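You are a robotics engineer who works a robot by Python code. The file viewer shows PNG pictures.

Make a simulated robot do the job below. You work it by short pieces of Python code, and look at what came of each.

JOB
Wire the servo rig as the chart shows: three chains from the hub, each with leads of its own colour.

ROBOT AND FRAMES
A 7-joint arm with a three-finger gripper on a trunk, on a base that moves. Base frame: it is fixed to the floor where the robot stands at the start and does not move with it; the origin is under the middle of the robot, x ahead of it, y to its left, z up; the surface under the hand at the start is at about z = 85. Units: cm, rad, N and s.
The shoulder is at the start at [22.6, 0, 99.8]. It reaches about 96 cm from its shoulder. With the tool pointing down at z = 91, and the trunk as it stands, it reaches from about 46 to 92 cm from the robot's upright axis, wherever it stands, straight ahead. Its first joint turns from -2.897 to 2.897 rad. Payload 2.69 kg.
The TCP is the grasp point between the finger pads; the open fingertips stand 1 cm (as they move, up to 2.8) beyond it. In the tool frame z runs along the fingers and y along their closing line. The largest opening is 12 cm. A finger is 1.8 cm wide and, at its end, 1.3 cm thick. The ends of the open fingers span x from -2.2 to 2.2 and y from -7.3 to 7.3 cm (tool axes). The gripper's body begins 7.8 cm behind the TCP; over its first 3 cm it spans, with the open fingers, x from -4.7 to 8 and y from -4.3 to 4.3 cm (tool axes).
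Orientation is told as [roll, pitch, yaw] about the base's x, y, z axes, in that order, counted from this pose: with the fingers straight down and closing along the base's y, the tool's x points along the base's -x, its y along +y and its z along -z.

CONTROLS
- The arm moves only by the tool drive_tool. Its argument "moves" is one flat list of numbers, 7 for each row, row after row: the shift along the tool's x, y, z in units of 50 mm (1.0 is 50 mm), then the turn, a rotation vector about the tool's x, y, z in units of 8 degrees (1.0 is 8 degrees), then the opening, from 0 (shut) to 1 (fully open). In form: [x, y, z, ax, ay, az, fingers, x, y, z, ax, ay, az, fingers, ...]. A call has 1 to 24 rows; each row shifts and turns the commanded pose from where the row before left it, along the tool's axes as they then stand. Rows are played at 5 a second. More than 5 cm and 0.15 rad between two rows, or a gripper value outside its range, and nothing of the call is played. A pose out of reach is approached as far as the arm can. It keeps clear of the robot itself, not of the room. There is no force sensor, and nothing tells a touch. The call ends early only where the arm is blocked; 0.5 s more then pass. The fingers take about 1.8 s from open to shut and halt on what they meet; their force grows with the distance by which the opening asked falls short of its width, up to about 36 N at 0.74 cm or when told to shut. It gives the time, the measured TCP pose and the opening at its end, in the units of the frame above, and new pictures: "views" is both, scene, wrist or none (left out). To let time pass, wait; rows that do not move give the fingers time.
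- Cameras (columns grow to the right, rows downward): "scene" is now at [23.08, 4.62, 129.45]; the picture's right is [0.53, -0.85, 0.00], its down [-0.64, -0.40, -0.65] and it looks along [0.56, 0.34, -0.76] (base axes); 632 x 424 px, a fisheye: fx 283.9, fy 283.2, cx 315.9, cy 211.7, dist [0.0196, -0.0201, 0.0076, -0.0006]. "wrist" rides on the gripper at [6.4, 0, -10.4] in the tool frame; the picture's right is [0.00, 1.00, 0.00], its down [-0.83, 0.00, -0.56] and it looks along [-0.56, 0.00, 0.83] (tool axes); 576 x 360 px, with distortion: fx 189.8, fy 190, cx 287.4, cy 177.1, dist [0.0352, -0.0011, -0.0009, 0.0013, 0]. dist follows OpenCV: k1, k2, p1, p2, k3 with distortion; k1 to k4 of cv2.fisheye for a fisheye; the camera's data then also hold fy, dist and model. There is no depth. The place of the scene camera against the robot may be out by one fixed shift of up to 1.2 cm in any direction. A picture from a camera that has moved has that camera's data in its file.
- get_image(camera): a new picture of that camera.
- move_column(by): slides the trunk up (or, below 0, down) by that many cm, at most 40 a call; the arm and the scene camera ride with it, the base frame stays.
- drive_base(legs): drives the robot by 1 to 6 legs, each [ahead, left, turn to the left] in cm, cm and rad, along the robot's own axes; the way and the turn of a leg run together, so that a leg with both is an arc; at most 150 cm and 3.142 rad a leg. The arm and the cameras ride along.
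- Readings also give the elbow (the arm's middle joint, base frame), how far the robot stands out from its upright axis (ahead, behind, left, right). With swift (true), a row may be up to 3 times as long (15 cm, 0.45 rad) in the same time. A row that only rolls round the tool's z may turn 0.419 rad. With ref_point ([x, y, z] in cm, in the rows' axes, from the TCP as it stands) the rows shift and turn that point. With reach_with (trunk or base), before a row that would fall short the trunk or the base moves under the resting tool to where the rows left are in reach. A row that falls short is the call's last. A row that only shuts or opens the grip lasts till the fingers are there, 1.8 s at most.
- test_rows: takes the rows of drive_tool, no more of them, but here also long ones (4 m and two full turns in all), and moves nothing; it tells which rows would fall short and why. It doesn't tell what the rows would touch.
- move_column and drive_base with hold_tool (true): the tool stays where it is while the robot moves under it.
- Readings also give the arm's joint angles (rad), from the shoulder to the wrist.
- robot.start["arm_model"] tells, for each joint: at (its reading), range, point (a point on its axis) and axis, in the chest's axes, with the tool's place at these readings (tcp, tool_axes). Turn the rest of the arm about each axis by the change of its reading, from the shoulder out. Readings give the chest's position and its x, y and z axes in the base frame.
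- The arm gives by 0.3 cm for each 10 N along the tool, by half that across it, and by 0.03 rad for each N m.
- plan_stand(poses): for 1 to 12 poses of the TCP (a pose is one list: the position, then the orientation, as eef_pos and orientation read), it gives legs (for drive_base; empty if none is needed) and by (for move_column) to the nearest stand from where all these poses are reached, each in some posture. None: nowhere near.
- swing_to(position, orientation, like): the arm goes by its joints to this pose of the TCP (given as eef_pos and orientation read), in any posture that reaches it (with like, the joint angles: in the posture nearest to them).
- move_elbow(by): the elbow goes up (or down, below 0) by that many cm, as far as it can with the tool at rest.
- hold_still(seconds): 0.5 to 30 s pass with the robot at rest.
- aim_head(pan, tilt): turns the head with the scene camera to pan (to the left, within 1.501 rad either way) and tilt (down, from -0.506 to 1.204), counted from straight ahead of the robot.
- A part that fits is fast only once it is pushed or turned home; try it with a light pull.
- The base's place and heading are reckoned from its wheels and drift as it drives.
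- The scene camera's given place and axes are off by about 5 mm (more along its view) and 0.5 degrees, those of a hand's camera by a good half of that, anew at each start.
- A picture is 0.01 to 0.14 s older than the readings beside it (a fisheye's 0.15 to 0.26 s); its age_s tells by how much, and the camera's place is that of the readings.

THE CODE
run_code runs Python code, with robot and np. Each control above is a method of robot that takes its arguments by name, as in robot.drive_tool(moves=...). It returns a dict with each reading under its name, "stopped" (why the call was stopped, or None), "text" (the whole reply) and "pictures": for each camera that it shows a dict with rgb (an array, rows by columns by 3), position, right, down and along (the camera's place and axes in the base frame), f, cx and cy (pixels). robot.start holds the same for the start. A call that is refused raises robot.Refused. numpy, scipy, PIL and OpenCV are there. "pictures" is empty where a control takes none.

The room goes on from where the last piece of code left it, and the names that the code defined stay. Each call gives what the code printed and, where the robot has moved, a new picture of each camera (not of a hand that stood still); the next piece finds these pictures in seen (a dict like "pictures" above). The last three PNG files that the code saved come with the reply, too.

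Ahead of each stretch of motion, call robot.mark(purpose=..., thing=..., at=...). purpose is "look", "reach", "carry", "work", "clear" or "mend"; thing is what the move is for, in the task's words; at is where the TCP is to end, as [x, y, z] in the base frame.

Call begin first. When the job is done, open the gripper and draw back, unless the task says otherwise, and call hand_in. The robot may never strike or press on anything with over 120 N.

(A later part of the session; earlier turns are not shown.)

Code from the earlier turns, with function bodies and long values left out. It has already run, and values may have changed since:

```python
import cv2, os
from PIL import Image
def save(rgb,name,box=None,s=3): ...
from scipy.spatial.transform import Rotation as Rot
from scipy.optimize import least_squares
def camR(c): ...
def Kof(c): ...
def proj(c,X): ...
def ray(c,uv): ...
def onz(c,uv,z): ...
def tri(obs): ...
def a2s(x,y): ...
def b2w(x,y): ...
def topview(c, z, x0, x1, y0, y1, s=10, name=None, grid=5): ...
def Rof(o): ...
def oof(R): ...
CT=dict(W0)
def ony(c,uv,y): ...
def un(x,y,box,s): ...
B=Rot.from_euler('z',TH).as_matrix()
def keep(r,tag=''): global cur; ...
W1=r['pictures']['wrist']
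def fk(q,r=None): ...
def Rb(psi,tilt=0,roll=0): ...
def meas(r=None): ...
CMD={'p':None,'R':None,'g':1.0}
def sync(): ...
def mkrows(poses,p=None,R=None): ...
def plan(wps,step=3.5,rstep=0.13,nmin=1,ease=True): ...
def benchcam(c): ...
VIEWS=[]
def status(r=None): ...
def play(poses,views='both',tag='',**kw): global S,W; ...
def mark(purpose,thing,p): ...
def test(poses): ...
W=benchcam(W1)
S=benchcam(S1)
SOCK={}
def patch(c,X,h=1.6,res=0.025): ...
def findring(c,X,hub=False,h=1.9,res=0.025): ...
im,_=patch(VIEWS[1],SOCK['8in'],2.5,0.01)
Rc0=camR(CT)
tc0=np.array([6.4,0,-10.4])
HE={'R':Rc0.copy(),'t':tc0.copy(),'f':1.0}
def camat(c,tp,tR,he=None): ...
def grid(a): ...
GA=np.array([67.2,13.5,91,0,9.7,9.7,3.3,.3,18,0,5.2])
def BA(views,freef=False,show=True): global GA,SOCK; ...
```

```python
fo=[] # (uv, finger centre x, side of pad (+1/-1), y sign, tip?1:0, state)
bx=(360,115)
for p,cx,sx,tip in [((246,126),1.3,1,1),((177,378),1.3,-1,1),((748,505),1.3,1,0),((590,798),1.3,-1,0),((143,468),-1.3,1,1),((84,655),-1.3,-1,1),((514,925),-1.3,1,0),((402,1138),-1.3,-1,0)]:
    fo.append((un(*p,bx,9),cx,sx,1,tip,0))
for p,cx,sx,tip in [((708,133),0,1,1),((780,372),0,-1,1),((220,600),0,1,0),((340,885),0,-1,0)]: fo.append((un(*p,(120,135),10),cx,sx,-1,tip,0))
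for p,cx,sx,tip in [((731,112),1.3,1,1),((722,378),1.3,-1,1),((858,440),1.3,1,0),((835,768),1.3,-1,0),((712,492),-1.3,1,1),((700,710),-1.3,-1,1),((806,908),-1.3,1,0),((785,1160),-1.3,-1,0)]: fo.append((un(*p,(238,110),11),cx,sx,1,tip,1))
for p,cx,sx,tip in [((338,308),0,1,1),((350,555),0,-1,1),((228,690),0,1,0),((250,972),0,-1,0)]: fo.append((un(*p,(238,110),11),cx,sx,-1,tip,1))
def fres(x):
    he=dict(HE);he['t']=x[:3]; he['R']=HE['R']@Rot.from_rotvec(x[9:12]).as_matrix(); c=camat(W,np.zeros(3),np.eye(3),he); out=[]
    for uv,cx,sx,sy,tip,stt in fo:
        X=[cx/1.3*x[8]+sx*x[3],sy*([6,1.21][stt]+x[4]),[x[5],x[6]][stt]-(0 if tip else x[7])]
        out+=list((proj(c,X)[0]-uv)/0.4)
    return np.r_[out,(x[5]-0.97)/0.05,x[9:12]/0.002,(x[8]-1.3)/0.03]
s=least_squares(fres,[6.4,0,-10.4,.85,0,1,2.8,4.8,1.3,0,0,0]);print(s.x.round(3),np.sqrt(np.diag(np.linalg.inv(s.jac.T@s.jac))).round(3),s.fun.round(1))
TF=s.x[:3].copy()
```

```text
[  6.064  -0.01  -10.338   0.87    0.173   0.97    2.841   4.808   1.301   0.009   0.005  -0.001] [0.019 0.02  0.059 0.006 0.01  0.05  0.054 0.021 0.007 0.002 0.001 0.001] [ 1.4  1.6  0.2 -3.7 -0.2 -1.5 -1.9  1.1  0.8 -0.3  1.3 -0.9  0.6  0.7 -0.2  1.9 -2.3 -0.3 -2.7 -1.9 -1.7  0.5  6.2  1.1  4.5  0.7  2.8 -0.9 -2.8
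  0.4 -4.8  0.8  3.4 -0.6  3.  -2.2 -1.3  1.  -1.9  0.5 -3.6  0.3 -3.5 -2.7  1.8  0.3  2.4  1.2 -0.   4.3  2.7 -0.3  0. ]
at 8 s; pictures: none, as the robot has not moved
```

```python
def fres(x):
    he=dict(HE);he['t']=x[:3]; he['R']=HE['R']@Rot.from_rotvec(x[9:12]).as_matrix(); c=camat(W,np.zeros(3),np.eye(3),he); out=[]
    for uv,cx,sx,sy,tip,stt in fo:
        X=[cx/1.3*x[8]+sx*x[3],sy*([6,1.21][stt]+(x[4] if tip else x[12])),[x[5],x[6]][stt]-(0 if tip else x[7])]
        out+=list((proj(c,X)[0]-uv)/0.4)
    return np.r_[out,(x[5]-0.97)/0.05,x[9:12]/0.002,(x[8]-1.3)/0.03]
s=least_squares(fres,[6.4,0,-10.4,.85,0,1,2.8,4.8,1.3,0,0,0,0]);print(s.x.round(3),np.sqrt(np.diag(np.linalg.inv(s.jac.T@s.jac))).round(3),s.fun.round(1))
TF=s.x[:3].copy()
for c in VIEWS[:1]:
    for k in 'ABC': c['obs'][k]=findring(c,SOCK[k]+[0,0,.5],True)[1]
tc0=TF.copy()
def BA(views,show=True,tsd=0.06):
    global GA,SOCK
    def unpack(x):
        he={'R':Rc0@Rot.from_rotvec(x[11:14]).as_matrix(),'t':tc0+x[14:17],'f':1+x[17]}
        return grid(x[:11]),he
    def res(x):
        G,he=unpack(x); out=[x[11:14]/0.006,x[14:17]/tsd,[x[17]/0.002],(x[4:6]-10)/0.02]
        for i,c in enumerate(views):
            d=x[18+6*i:24+6*i]; out+=[d[:3]/0.04,d[3:]/0.0015]
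            cc=camat(c,c['tp']+d[:3],Rot.from_rotvec(d[3:]).as_matrix()@c['tR'],he)
            ks=list(c['obs']); out.append(((proj(cc,[G[k] for k in ks])-np.array([c['obs'][k] for k in ks]))/0.15).ravel())
        return np.concatenate(out)
    s=least_squares(res,np.r_[GA,np.zeros(7+6*len(views))],loss='soft_l1',f_scale=2)
    G,he=unpack(s.x); GA=s.x[:11]; SOCK=G; HE.update(he)
    sd=np.sqrt(np.diag(np.linalg.inv(s.jac.T@s.jac)))
    if show:
        print('grid',GA.round(3),'sd',sd[:11].round(3));print('he rot',s.x[11:14].round(4),'t',he['t'].round(2),sd[14:17].round(2),'f',round(he['f'],4),'rms',np.sqrt(np.mean(s.fun**2)).round(2))
        for i,c in enumerate(views): print(c['tag'],len(c['obs']),s.x[18+6*i:21+6*i].round(2),s.x[21+6*i:24+6*i].round(4))
    return s
s=BA(VIEWS)
def C(c): return camat(c,c['tp'],c['tR'])
c0,c1,c2=[C(c) for c in VIEWS]
u2=lambda x,y:un(x,y,(188,40),6)
print('tip',tri([(c0,b2w(68,22)),(c1,b2w(385,157)),(c2,u2(621,348))]))
print('relief',tri([(c0,b2w(111,119)),(c1,b2w(411,254)),(c2,u2(633,652))]))
print('screw',tri([(c0,b2w(160,80)),(c1,b2w(476,208)),(c2,u2(941,473))]))
print('corner',tri([(c0,b2w(134,58)),(c1,b2w(453,186)),(c2,u2(858,411))]))
print(onz(c2,[u2(621,348),u2(592,452),u2(661,446),u2(597,627),u2(664,622),u2(634,672),u2(608,400),u2(636,400)],85.55).round(2))
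```

```text
[  6.14    0.033 -10.153   0.871   0.063   0.97    2.813   4.633   1.302  -0.001   0.002  -0.001   0.226] [0.02  0.021 0.06  0.006 0.013 0.05  0.054 0.024 0.007 0.002 0.002 0.001 0.011] [ 0.2  2.4 -1.3 -2.3  1.6 -1.5 -0.7  0.5 -0.8  1.2 -0.5  0.7  1.6 -0.3  0.5  0.3 -0.2  1.1 -0.3 -0.4 -3.1 -0.4  5.4 -0.8  1.2  0.8 -0.3 -0.1 -0.6
  0.3 -2.8  0.4  0.4  0.3  0.3 -1.1  0.6  0.4 -0.1 -0.5 -0.3  1.  -0.3 -1.7 -1.2 -0.1 -0.2  0.4  0.  -0.3  1.  -0.5  0.1]
grid [67.917 13.781 90.069 -0.007  9.988 10.009  3.399  0.495 18.703 -0.01   5.486] sd [0.085 0.083 0.075 0.002 0.013 0.012 0.008 0.022 0.028 0.037 0.016]
he rot [-0.0011  0.0054 -0.0047] t [  6.15   0.03 -10.15] [0.06 0.06 0.06] f 0.9991 rms 0.53
w1 18 [-0.02  0.01  0.03] [-0.0007  0.0007 -0.0003]
mid 16 [ 0.06 -0.08  0.01] [ 0.0004 -0.0005  0.0011]
pre1 6 [-0.03  0.06 -0.04] [ 0.0003 -0.0004 -0.0002]
tip (array([51.91267296, -4.18958702, 85.0525423 ]), [array([-0. , -0.4]), array([-0.,  1.]), array([ 0.1, -0.9])])
relief (array([56.34309431, -4.93803005, 85.27406259]), [array([-0.2, -0. ]), array([-0. ,  0.9]), array([ 0.3, -1.4])])
screw (array([54.33499448, -0.12725229, 86.01831649]), [array([-0.1,  0. ]), array([0.1, 0.6]), array([ 0.2, -1. ])])
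corner (array([53.34634281, -1.11238018, 85.6835283 ]), [array([ 0.3, -0.3]), array([-0.4,  0.9]), array([ 0.3, -0.8])])
[[51.88 -4.2  85.55]
 [53.15 -4.9  85.55]
 [53.29 -3.92 85.55]
 [55.8  -5.44 85.55]
 [55.95 -4.39 85.55]
 [56.7  -5.03 85.55]
 [52.5  -4.52 85.55]
 [52.59 -4.14 85.55]]
at 8 s; pictures: none, as the robot has not moved
```

```python
def colmask(rgb,col):
    a=np.asarray(rgb,np.float32); r,g,b=a[...,0],a[...,1],a[...,2]; s=r+g+b+1
    if col=='r': return np.clip(((r-g)/s-0.08)/0.22,0,1)*(g<1.5*b+12)
    if col=='g': return np.clip(((g-r)/s-0.02)/0.2,0,1)
    if col=='y': return np.clip((((r+g)/2-b)/s-0.12)/0.2,0,1)*(g>0.62*r)
def findplug(c,X,col,h=3.5,res=0.03,z=None):
    """plug lying flat near X: returns centre, heading of long axis (mod 180), length, width"""
    X=np.array(X,float); im,n=patch(c,X,h,res); m=(colmask(im,col)>0.5).astype(np.uint8)
    k=cv2.getStructuringElement(cv2.MORPH_ELLIPSE,(int(0.72/res)|1,)*2); o=cv2.morphologyEx(m,cv2.MORPH_OPEN,k)
    N,lab,stt,cen=cv2.connectedComponentsWithStats(o)
    if N<2: return None
    i=1+np.argmin(np.hypot(cen[1:,0]-n,cen[1:,1]-n)); ii,jj=np.nonzero(lab==i)
    Pn=np.c_[X[0]-(ii-n)*res,X[1]-(jj-n)*res]; mu=Pn.mean(0); ev,U=np.linalg.eigh(np.cov(Pn.T)); d=U[:,1]
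    return np.r_[mu,X[2]],np.degrees(np.arctan2(d[1],d[0]))%180,np.sqrt(12*ev[1]),np.sqrt(12*ev[0])
for nm,X,col in [('r1',(54.6,-4.7,85.3),'r'),('y1',(58.2,-8.3,85.3),'y'),('r2',(65.8,-13,85.3),'r'),('g1',(55,-15.4,85.3),'g'),('r3',(75,43.5,85.3),'r'),('g3',(87.5,45,85.3),'g')]:
    ob=[]
    for c in (c0,c1,c2):
        uv=proj(c,X)[0]
        if not(5<uv[0]<570 and 5<uv[1]<272): continue
        f=findplug(c,X,col)
        if f is not None: print(nm,f[0].round(2),np.round(f[1:],2)); ob.append((c,proj(c,f[0])[0]))
    if len(ob)>1: print('  ->',tri(ob))
ims=[topview(c,85.8,51,57,-4,3,70,grid=1) for c in (c0,c1,c2)]
Image.fromarray(np.hstack([np.array(i) for i in ims])).save('a.png')
```

```text
r1 [54.63 -4.62 85.3 ] [168.62   2.73   1.49]
r1 [54.5  -4.59 85.3 ] [169.26   2.72   1.23]
r1 [54.76 -4.71 85.3 ] [169.43   2.7    1.06]
  -> (array([54.63008634, -4.65729127, 85.28259845]), [array([-0.2, -0. ]), array([0. , 1.1]), array([ 0.3, -1.6])])
y1 [58.43 -8.33 85.3 ] [166.28   2.72   1.45]
y1 [58.34 -8.33 85.3 ] [166.85   2.8    1.22]
  -> (array([58.41794441, -8.48671722, 85.13065218]), [array([ 0.1, -0.2]), array([-0.1,  0.2])])
r2 [ 65.77 -12.7   85.3 ] [163.61   2.9    1.53]
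r2 [ 65.71 -12.71  85.3 ] [165.4    2.92   1.35]
r2 [ 66.07 -12.85  85.3 ] [168.38   3.     1.06]
  -> (array([ 65.74862763, -12.66073418,  85.42795982]), [array([-0.7,  0. ]), array([-0. ,  0.6]), array([ 0.4, -1.1])])
g1 [ 55.21 -15.43  85.3 ] [162.83   2.78   1.38]
g1 [ 55.47 -15.54  85.3 ] [162.86   2.75   1.22]
  -> (array([ 55.23563277, -15.18954158,  85.6524547 ]), [array([-0.5,  0.6]), array([ 0.5, -0.9])])
r3 [74.33 43.37 85.3 ] [88.34  2.57  1.08]
r3 [74.29 43.57 85.3 ] [84.58  2.9   1.18]
  -> (array([74.14975122, 43.30484936, 85.54203458]), [array([ 0.1, -0.2]), array([-0.1,  0.3])])
g3 [86.34 44.16 85.3 ] [86.66  2.39  1.15]
g3 [86.3  44.41 85.3 ] [79.73  2.8   1.33]
  -> (array([86.01156419, 44.07733487, 85.60372303]), [array([ 0.1, -0.2]), array([-0.1,  0.3])])
at 8 s; pictures: a.png
```

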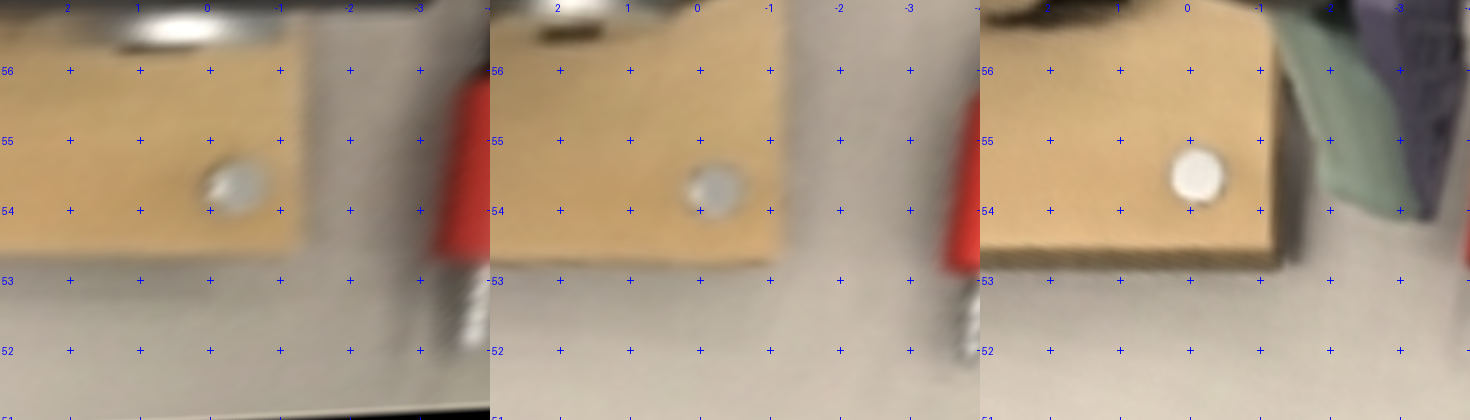

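```python
ZT=84.85; TIP=2.81
def hd(psi): return np.array([np.cos(np.radians(psi)),np.sin(np.radians(psi)),0])
sync()
g=np.array([54.72,-4.69,0])-0.47*hd(169.3); g[2]=ZT+TIP+0.12
mark('reach','red lead plug',g)
play(plan([(g+[0,0,1.8],Rb(169.3),2.0),(g,None,None)],step=1.2),tag='at1')
save(W['rgb'],'a.png',(238,80,338,225),8)
print(findplug(C(W),(54.7,-4.7,85.38),'r'))
```

```text
t 9.1 p [55.25 -4.63 87.92] dp [0.07 0.15 0.14] drot [-0.12  0.4   0.41] grip 2.05 q [1.805, 1.705, -1.199, 2.489, -1.187, 1.684, -2.215] elbow [ 27. -26. 106.] stopped None
(array([54.8651815 , -4.60611186, 85.38      ]), np.float64(168.43055600264455), np.float64(2.7882780881919773), np.float64(1.171908724263844))
at 9 s; pictures: scene, wrist, a.png
```

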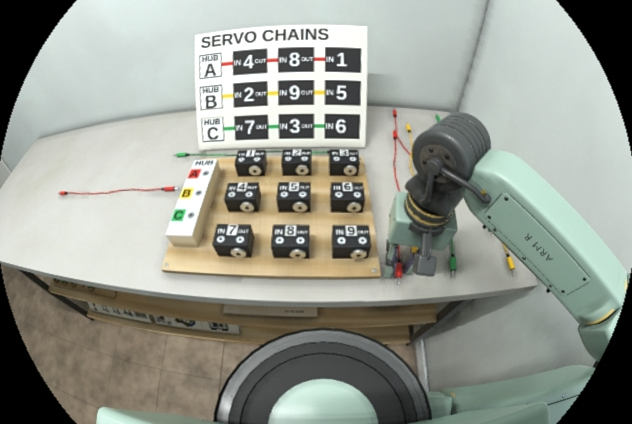

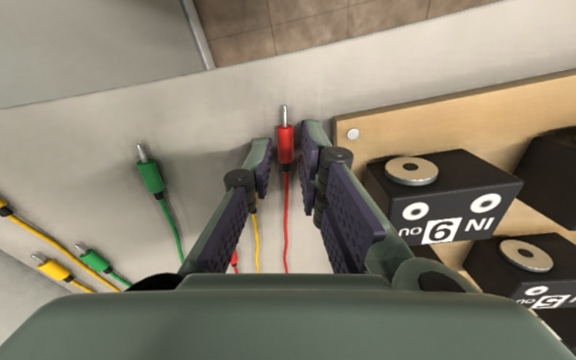

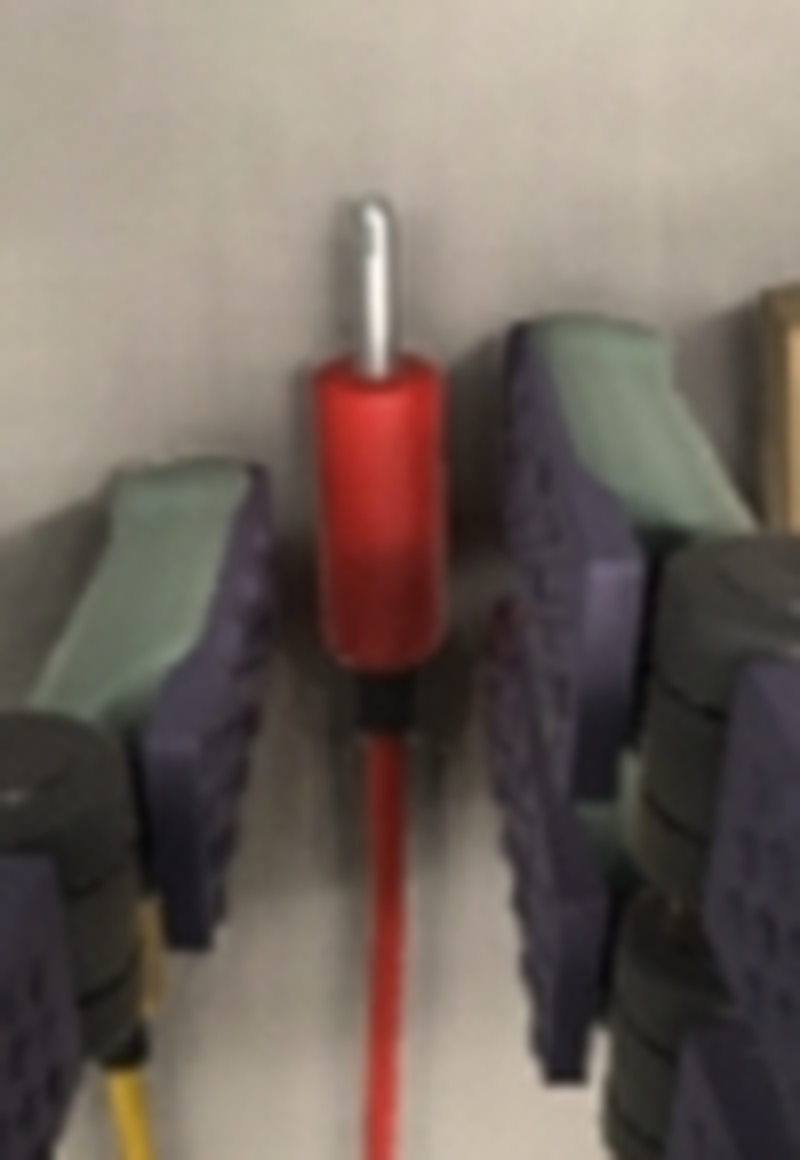

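```python
play([(CMD['p']+[0,0,-0.2],CMD['R'],CMD['g'])],tag='touch',views='wrist')
```

```text
t 9.5 p [55.26 -4.61 87.91] dp [0.08 0.17 0.33] drot [-0.12  0.29  0.41] grip 2.05 q [1.805, 1.703, -1.201, 2.489, -1.189, 1.684, -2.215] elbow [ 27. -26. 106.] stopped None
at 10 s; pictures: scene, wrist
```

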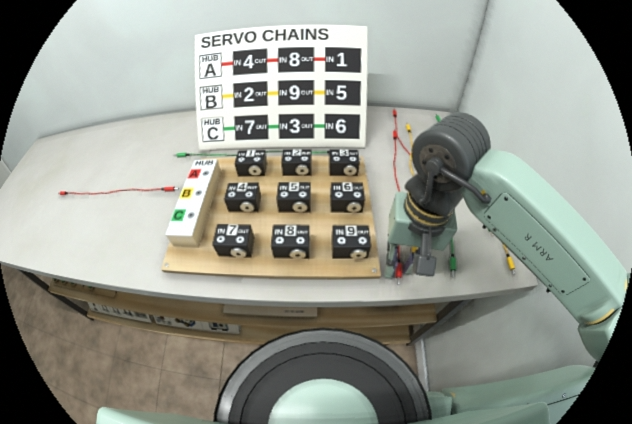

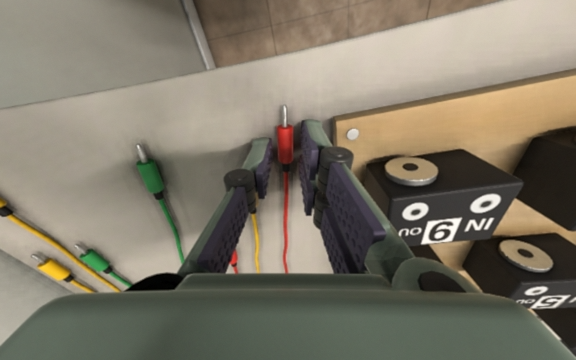

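```python
ZT=85.08; ZG=87.97
p=CMD['p'].copy(); p[2]=87.9
play([(p,CMD['R'],CMD['g']),(p,CMD['R'],0.6/12),(p,CMD['R'],0.6/12)],tag='grip',views='wrist')
save(W['rgb'],'a.png',(238,80,338,225),8)
```

```text
t 10.6 p [55.2  -4.57 88.01] dp [0.02 0.21 0.11] drot [-0.12  0.29  0.36] grip 1.06 q [1.806, 1.705, -1.192, 2.491, -1.183, 1.686, -2.215] elbow [ 27. -26. 106.] stopped None
at 11 s; pictures: scene, wrist, a.png
```

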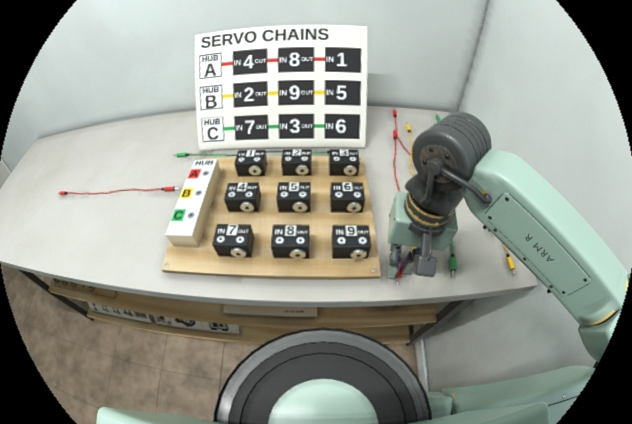

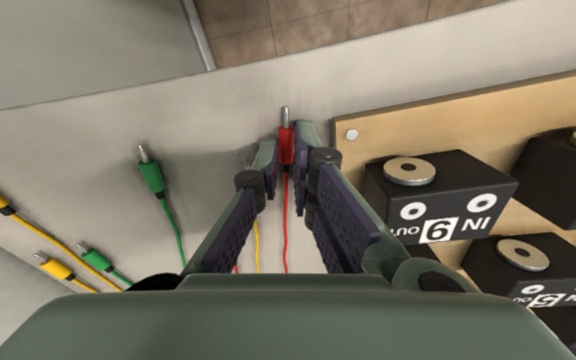

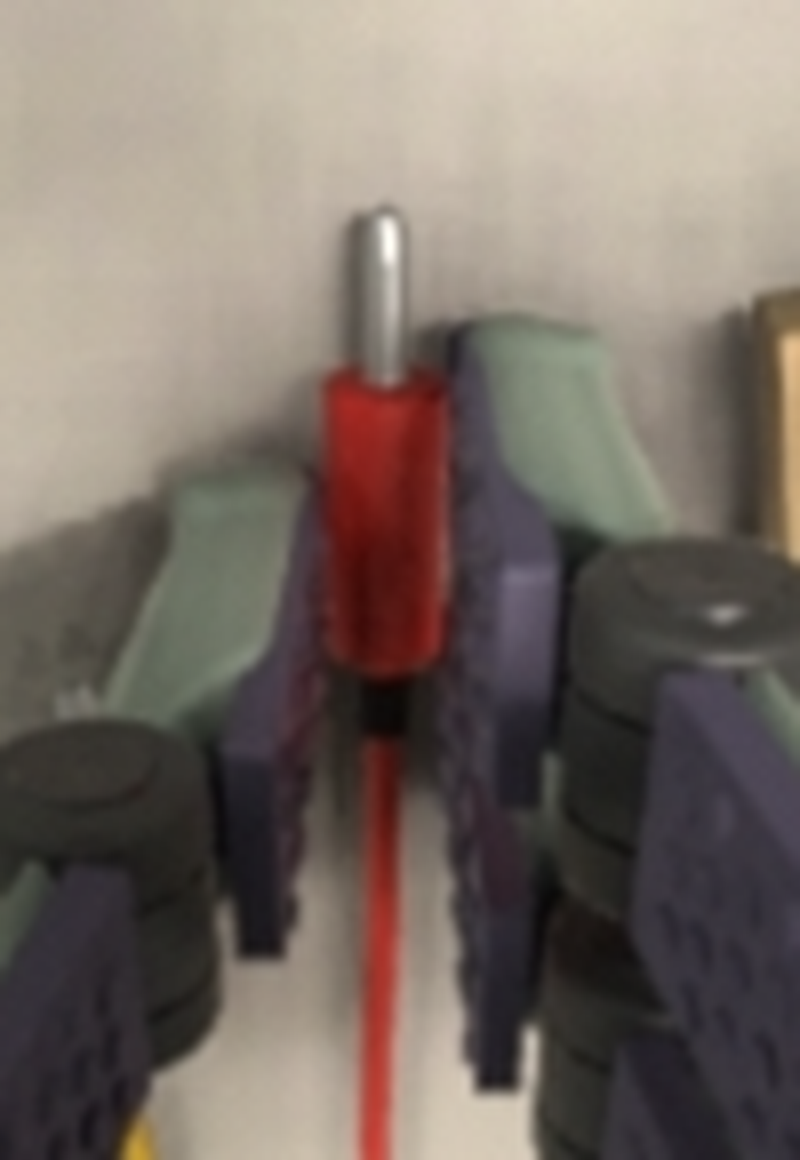

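```python
def TC(c): return camat(c,np.zeros(3),np.eye(3))
u8=lambda x,y:un(x,y,(238,80),8)
print(onz(TC(W),[u8(383,205),u8(327,375),u8(447,375),u8(330,655),u8(443,655),u8(384,737)],2.38).round(2))
a=topview(c1,90.07,50,90,-5,40,24,grid=2); a.save('a.png')
a=topview(c0,86.15,50,92,-5,48,22,grid=2); a.save('b.png')
print({k:v.round(2).tolist() for k,v in SOCK.items()})
```

```text
[[ 3.23 -0.06  2.38]
 [ 1.87 -0.52  2.38]
 [ 1.87  0.48  2.38]
 [-0.81 -0.55  2.38]
 [-0.8   0.52  2.38]
 [-1.72 -0.04  2.38]]
{'1in': [77.99, 25.42, 90.07], '1out': [77.96, 22.02, 90.07], '2in': [77.92, 15.41, 90.07], '2out': [77.89, 12.01, 90.07], '3in': [77.85, 5.4, 90.07], '3out': [77.82, 2.0, 90.07], '4in': [68.0, 25.49, 90.07], '4out': [67.98, 22.09, 90.07], '5in': [67.93, 15.48, 90.07], '5out': [67.9, 12.08, 90.07], '6in': [67.86, 5.47, 90.07], '6out': [67.83, 2.07, 90.07], '7in': [58.01, 25.56, 90.07], '7out': [57.99, 22.16, 90.07], '8in': [57.94, 15.55, 90.07], '8out': [57.92, 12.15, 90.07], '9in': [57.87, 5.54, 90.07], '9out': [57.85, 2.14, 90.07], 'A': [74.03, 32.44, 90.06], 'B': [68.55, 32.48, 90.06], 'C': [63.06, 32.52, 90.06]}
at 11 s; pictures: a.png, b.png
```

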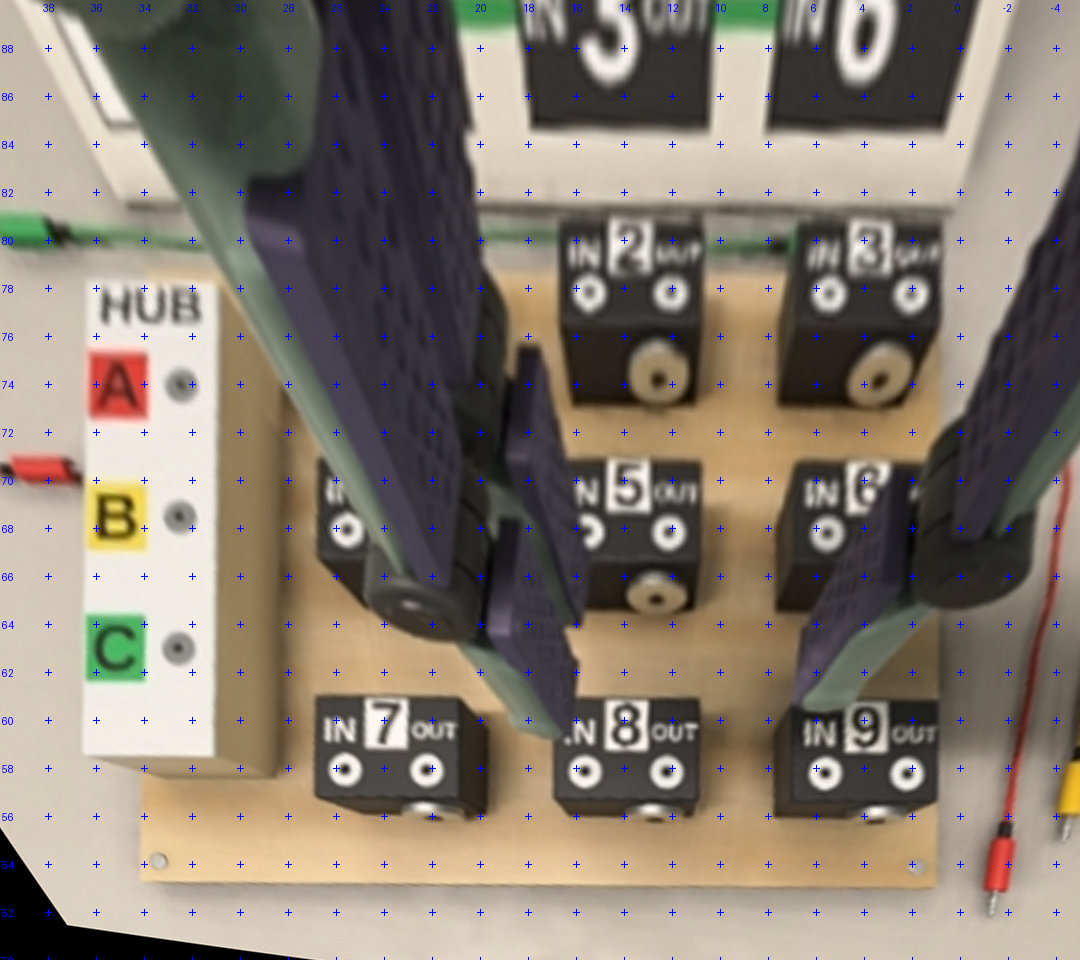

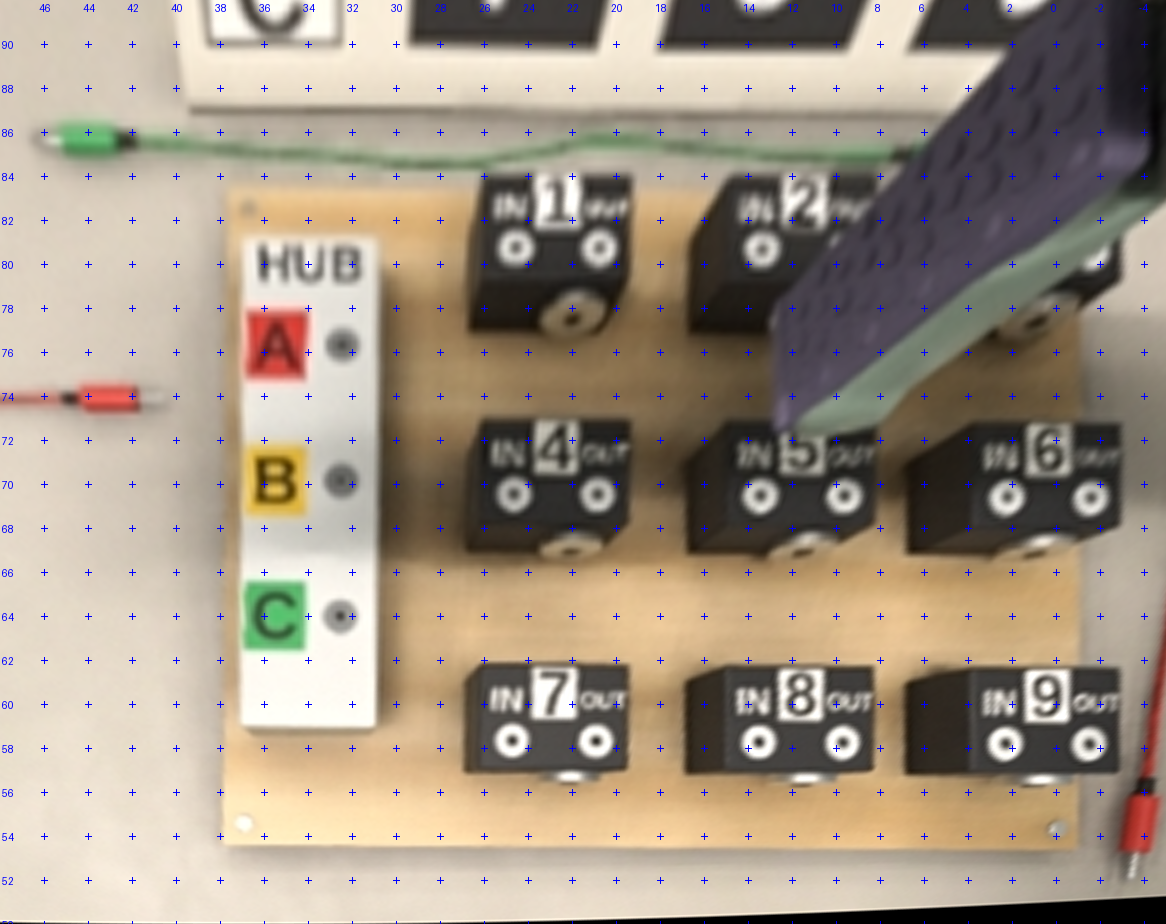

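```python
sync()
def tcp_for(pt_world,R,pt_tool): return np.array(pt_world,float)-R@np.array(pt_tool,float)
tp=np.array([3.03,-0.04,2.38]); Rs=Rb(90,-15)
p1=tcp_for((54.3,-1.15-0.2-0.55,ZT+0.55),Rs,tp)
mark('work','red lead plug (stand it upright in the grip)',p1)
play(plan([(CMD['p']+[-0.1,-0.3,1.6],Rb(150,-3),None),(p1+[0,-0.5,1.3],Rb(100,-13),None),(p1,Rs,None)],step=1.5),tag='st0')
save(W['rgb'],'a.png',(208,40,368,225),6)
save(S['rgb'],'b.png',(330,190,470,310),7)
```

```text
t 12.7 p [54.53 -4.88 90.05] dp [ 0.19 -0.66  1.34] drot [ -4.34   4.78 -23.47] grip 1.06 q [1.871, 1.916, -1.121, 2.559, -1.173, 1.583, -1.23] elbow [ 25. -24. 113.] stopped None
at 13 s; pictures: scene, wrist, a.png, b.png
```

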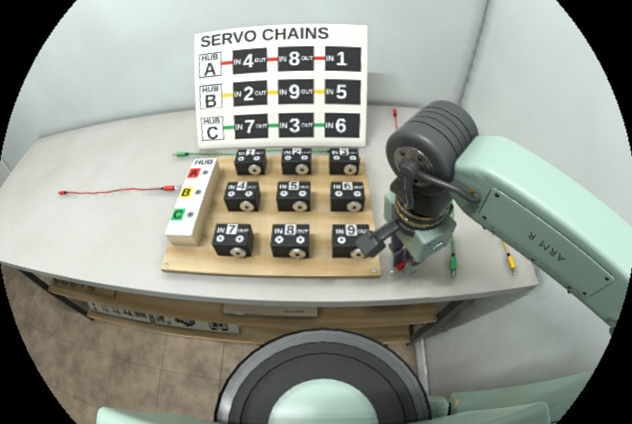

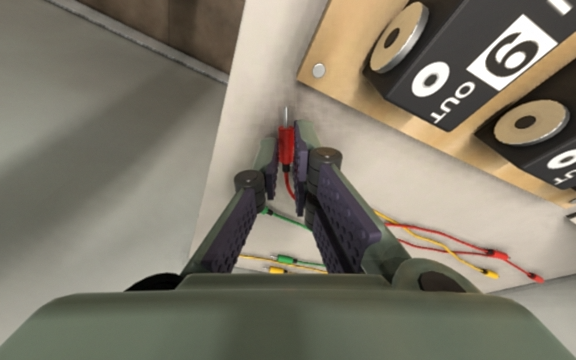

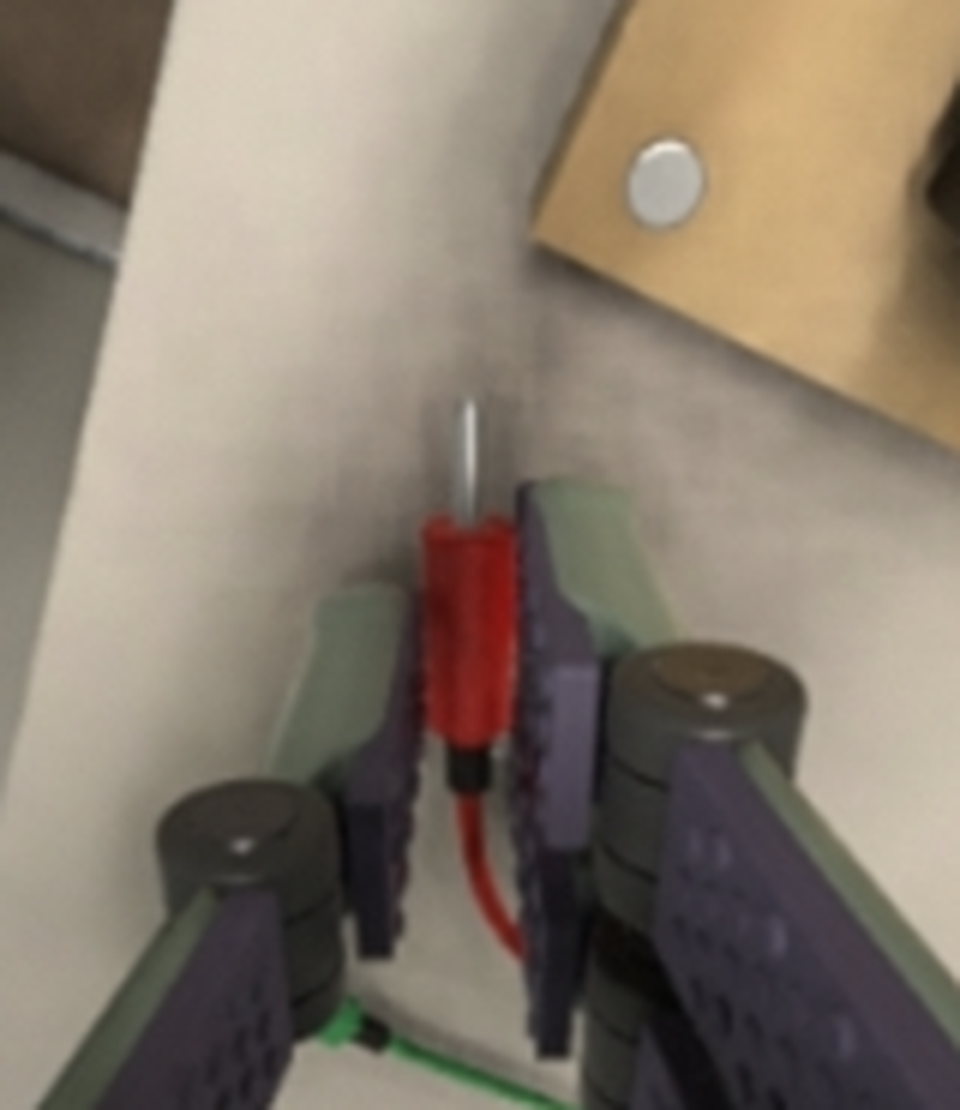

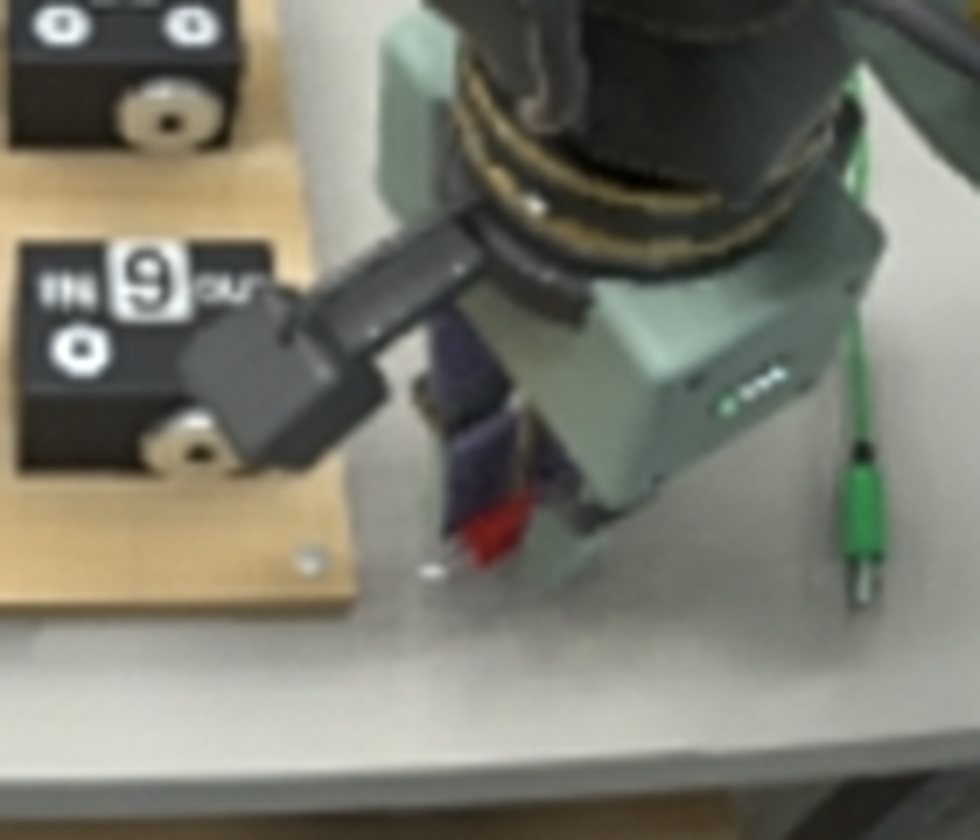

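```python
print(cur['text']); sync()
def play(poses,views='both',tag='',quiet=False,**kw):
    global W,S
    for i in range(0,len(poses),24):
        ch=poses[i:i+24]; last=i+24>=len(poses)
        r=robot.drive_tool(moves=mkrows(ch),views=views if last else 'none',**kw); keep(r,tag)
        CMD['p'],CMD['R'],CMD['g']=np.array(ch[-1][0],float),ch[-1][1],ch[-1][2]
        bad=r['stopped'] or 'short' in r['text'] or 'reach' in r['text'] or 'blocked' in r['text']
        if bad: break
    if not quiet: status()
    if 'wrist' in r['pictures']:
        W=benchcam(r['pictures']['wrist']); W['tp'],W['tR']=meas(); W['tag']=tag; W['cp'],W['cR']=CMD['p'].copy(),CMD['R'].copy(); W['grip']=r['grip_width']; VIEWS.append(W)
    if 'scene' in r['pictures']: S=benchcam(r['pictures']['scene'])
    if bad:
        print(r['text']); sync(); raise RuntimeError('stopped')
    return r
Pk,_=fk(cur['joint angles']); print(np.linalg.norm(Pk[5]-Pk[1]))
for q4 in (0.035,0.2,0.4,0.6,2.4,2.5,2.565):
    q=list(cur['joint angles']);q[3]=q4;Pk,_=fk(q);print(q4,np.linalg.norm(Pk[5]-Pk[1]).round(1))
def wristdist(poses):
    sh=fk(cur['joint angles'])[0][1]@B
    d=[np.linalg.norm(p-R[:,2]*23.55-sh) for p,R,g in poses]; return round(min(d),1),round(max(d),1)
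print(wristdist([(p1,Rs,0)]))
```

```text
t: 12.7
eef_pos: [53.51, 11.56, 90.05]
orientation: [-0.015, -0.174, -0.85]
grip_width: 1.06
joint angles: [1.871, 1.916, -1.121, 2.559, -1.173, 1.583, -1.23]
elbow: [30.56, -15.25, 113.5]
out of reach, approached as far as the arm can: row 9 (row 9: joint 4 at its end (1 is at the shoulder); short by 0.3 cm and 0.07 rad)
joints allow a turn about the tool's z of: [0.175, -1.92]
trunk travel left (down, up): [-57.5, 3.8]
robot x, y, heading: [5.75, 11.34, 0.305]
stands out: [49.9, 30.6, 30.6, 40.7]
chest position: [17.94, 15.25, 99.77]
chest axes: [[0.9545, 0.2983, 0.0001], [-0.2983, 0.9545, -0.0002], [-0.0002, 0.0001, 1.0]]
head pan, tilt: [-0.002, 0.901]
27.437224020890845
0.035 72.1
0.2 72.4
0.4 72.0
0.6 70.9
2.4 32.7
2.5 29.4
2.565 27.2
(np.float64(26.5), np.float64(26.5))
at 13 s; pictures: none, as the robot has not moved
```

```python
r=robot.move_column(by=-5,hold_tool=True); keep(r,'col'); status(); sync()
pp=plan([(p1+[0,-0.4,0.9],Rb(97,-13.5),None),(p1,Rs,None)],step=1.2); print(wristdist(pp))
play(pp,tag='st0')
save(W['rgb'],'a.png',(208,40,368,225),6)
save(S['rgb'],'b.png',(330,170,470,290),7)
```

```text
t 14.0 p [54.57 -4.88 90.09] dp [ 0.04 -0.    0.04] drot [-0.02  0.06 -0.11] grip 1.06 q [1.873, 1.939, -0.983, 2.478, -1.051, 1.672, -1.271] elbow [ 25. -23. 110.] stopped None
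(np.float64(29.1), np.float64(30.0))
t 15.3 p [54.23 -4.26 88.56] dp [-0.11 -0.05 -0.15] drot [ 0.08 -0.58  0.28] grip 1.06 q [1.751, 1.946, -1.023, 2.51, -1.094, 1.766, -0.717] elbow [ 29. -23. 109.] stopped None
at 15 s; pictures: scene, wrist, a.png, b.png
```

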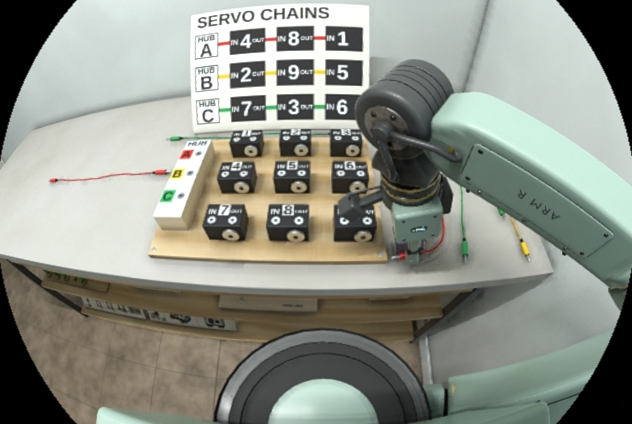

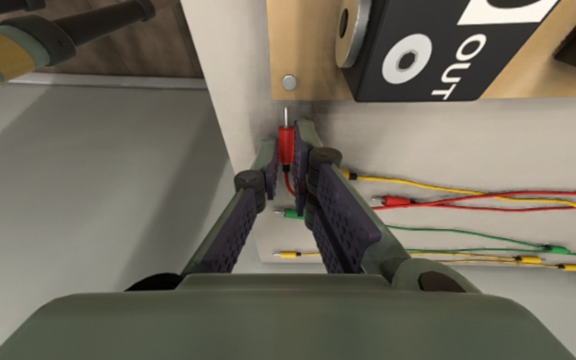

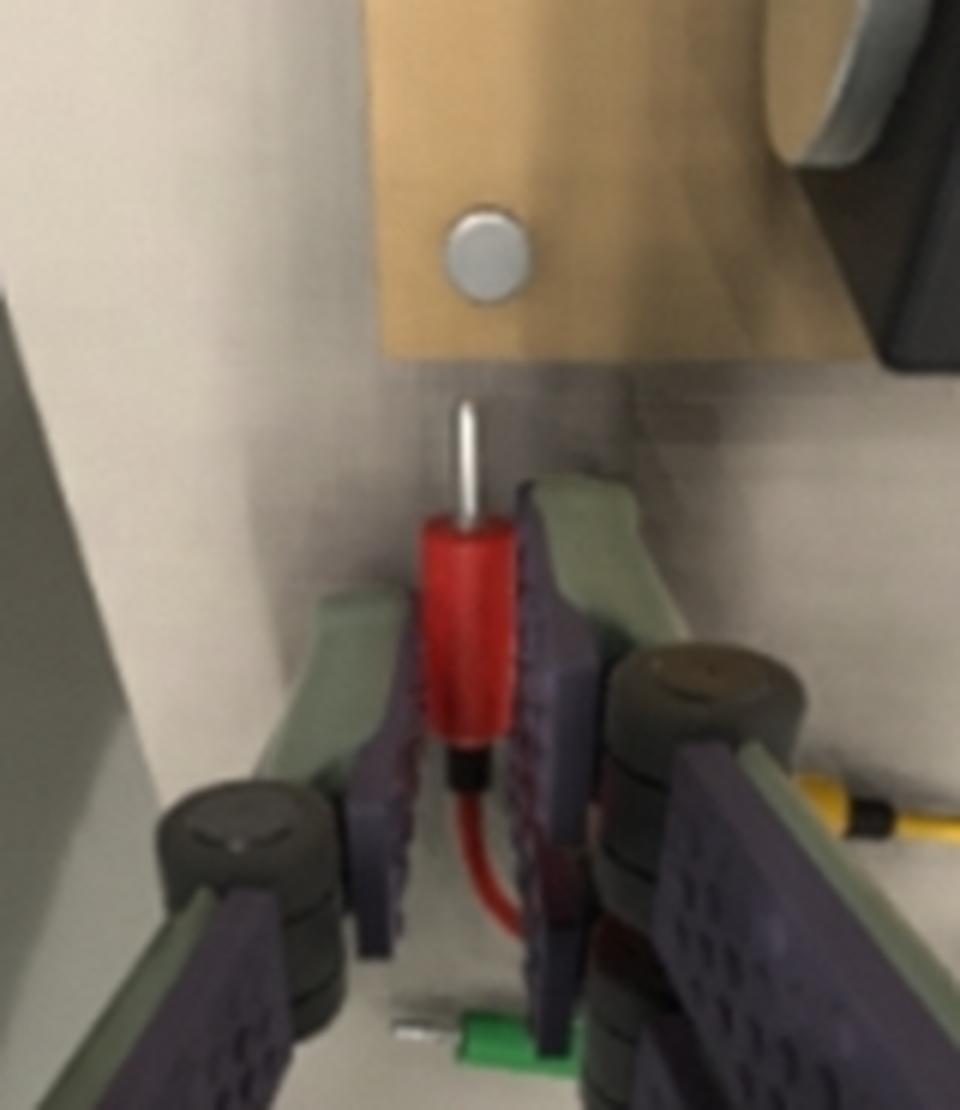

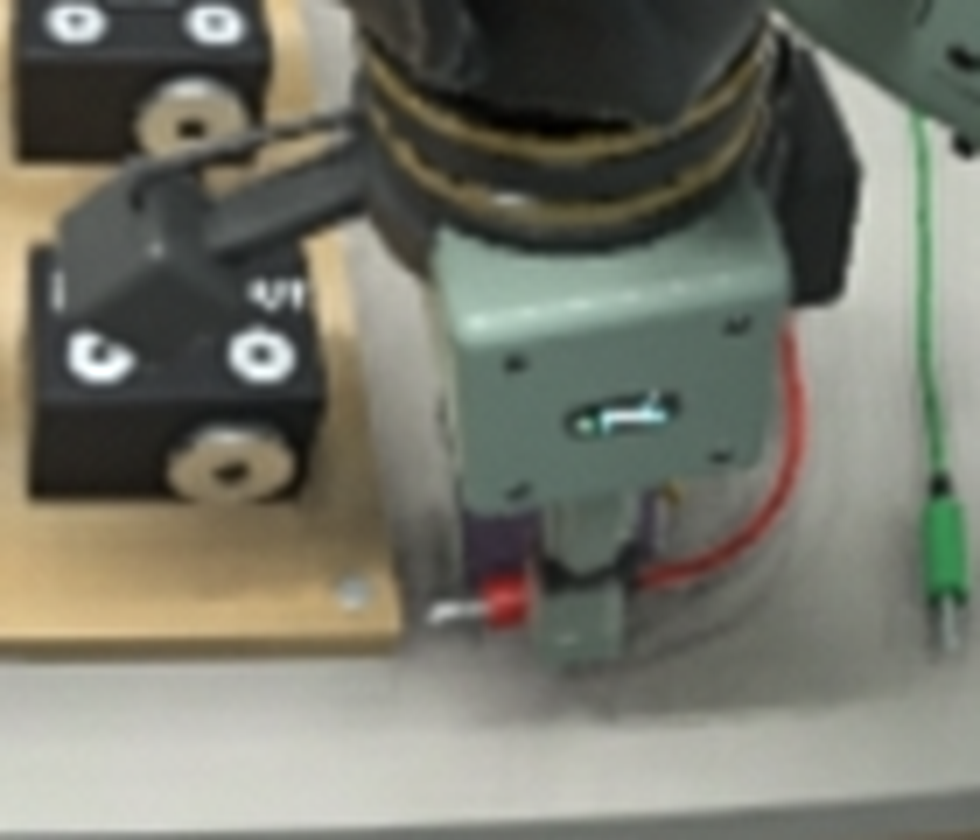

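```python
u6=lambda x,y:un(x,y,(208,40),6)
print(onz(C(W),[u6(386,361),u6(467,361),u6(800,361)],86.15).round(2))
p,R=meas(); print('tip centre',p+R@tp,'finger corner',p+R@[2.17,0.6,2.83])
print(onz(TC(W),[u6(466,398)],2.38))
print(findring(C(W),SOCK['9out']),SOCK['9out'])
```

```text
[[53.41 -1.05 86.15]
 [54.19 -1.04 86.15]
 [57.38 -1.05 86.15]]
tip centre [54.19858218 -1.97897594 85.45346441] finger corner [54.83368908 -2.9315354  85.25105469]
[[ 3.18676032 -0.06739176  2.38      ]]
(array([57.94542757,  2.19375401, 90.06890963]), array([406.17687817,  60.28013662]), 0.9649969935417175) [57.84542757  2.14375401 90.06890963]
at 15 s; pictures: none, as the robot has not moved
```

```python
sync()
PV=np.array([0,0,2.38])
def arcpose(cc,psi,e,tilt,L,pv=PV):
    R=Rb(psi,tilt); d=hd(psi)*np.cos(np.radians(e))+np.array([0,0,-np.sin(np.radians(e))])
    return tcp_for(cc-L*d,R,pv),R
cc=np.array([54.25,-1.28,85.45]); g=CMD['g']
pp=[arcpose(cc,90,15,-15,3.2)+(g,),arcpose(cc,90,15,-15,2.8)+(g,)]
for e in (20,28,36,44,50): pp.append(arcpose(cc-[0,0,0.1*(e-15)/35],90,e,-15*(90-e)/75,2.75)+(g,))
print(wristdist(pp))
play(pp,tag='pv1')
save(W['rgb'],'a.png',(238,80,338,225),8)
save(S['rgb'],'b.png',(350,190,450,280),9)
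```

```text
(np.float64(28.8), np.float64(30.5))
t 16.9 p [54.35 -3.04 89.96] dp [ 0.1  -0.32  0.15] drot [-0.15 -0.59  0.12] grip 1.06 q [1.756, 1.897, -0.97, 2.463, -1.007, 1.766, -0.744] elbow [ 28. -25. 108.] stopped None
at 17 s; pictures: scene, wrist, a.png, b.png
```

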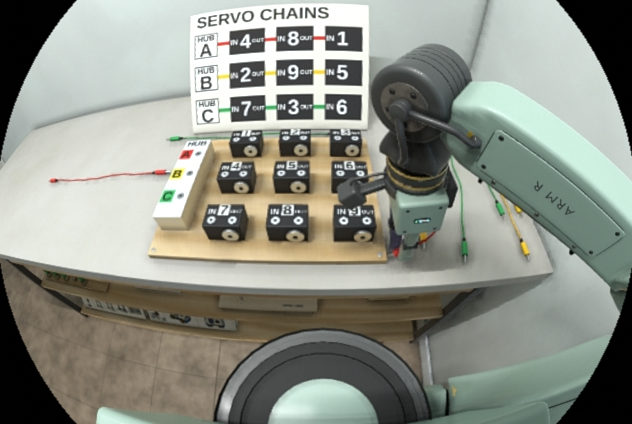

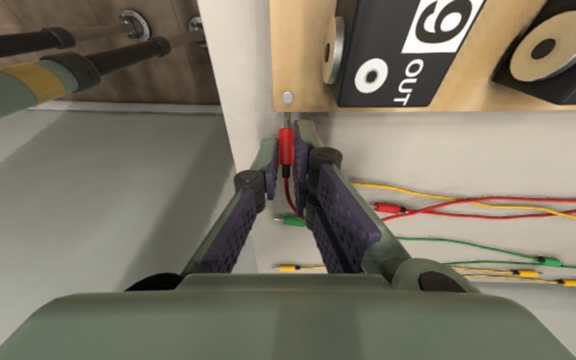

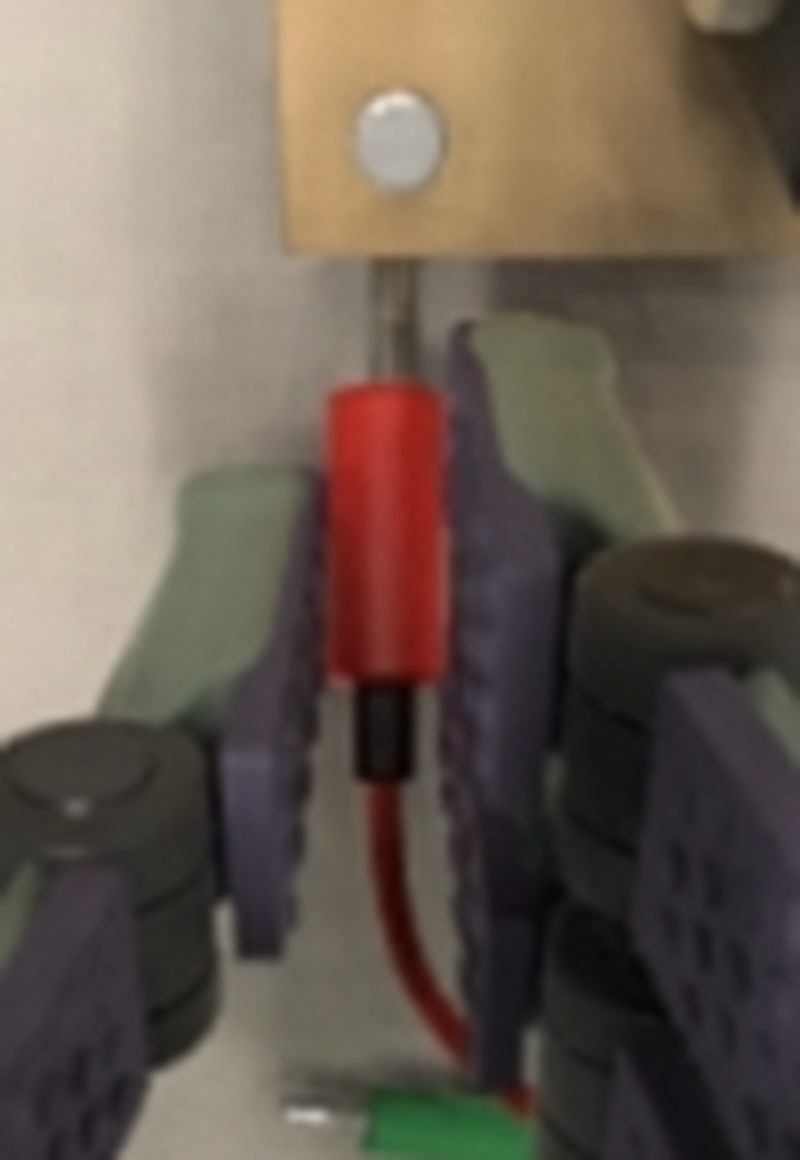

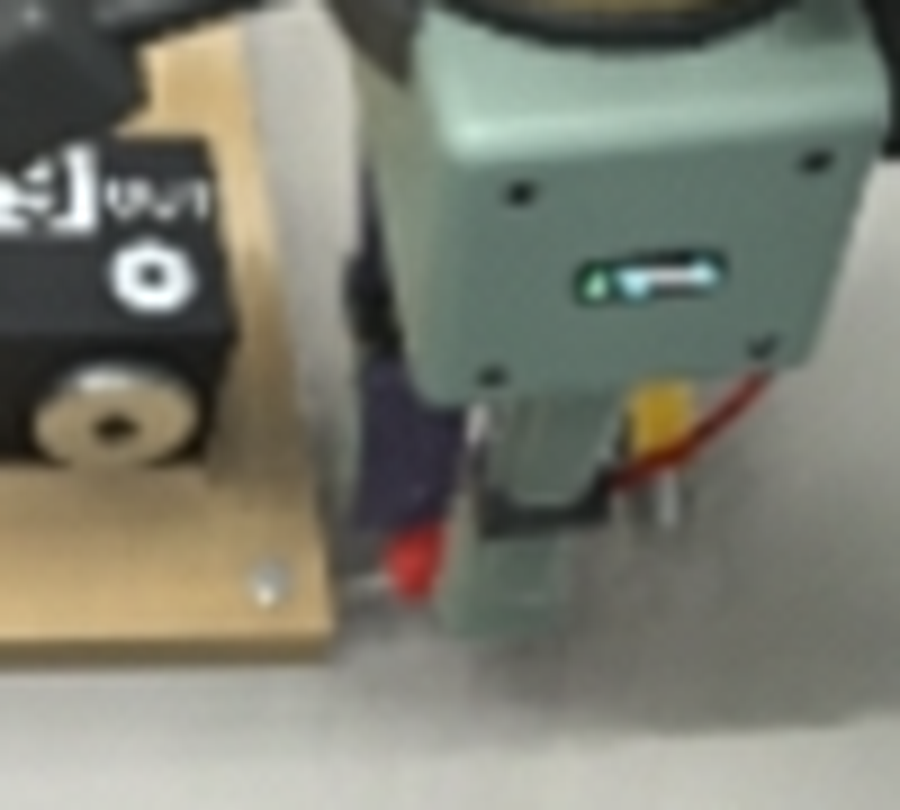

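```python
pp=[]
for e in (58,67,76,84,90): pp.append(arcpose(cc-[0,0,0.12],90,e,-15*(90-e)/75,2.85)+(g,))
play(pp,tag='pv2')
save(W['rgb'],'a.png',(238,80,338,225),8)
save(S['rgb'],'b.png',(340,190,440,280),9)
```

```text
t 18.3 p [54.45 -1.49 90.64] dp [ 0.2  -0.21  0.08] drot [-0.17 -0.11 -0.16] grip 1.02 q [1.759, 1.836, -0.949, 2.424, -0.925, 1.744, -0.763] elbow [ 28. -25. 106.] stopped None
at 18 s; pictures: scene, wrist, a.png, b.png
```

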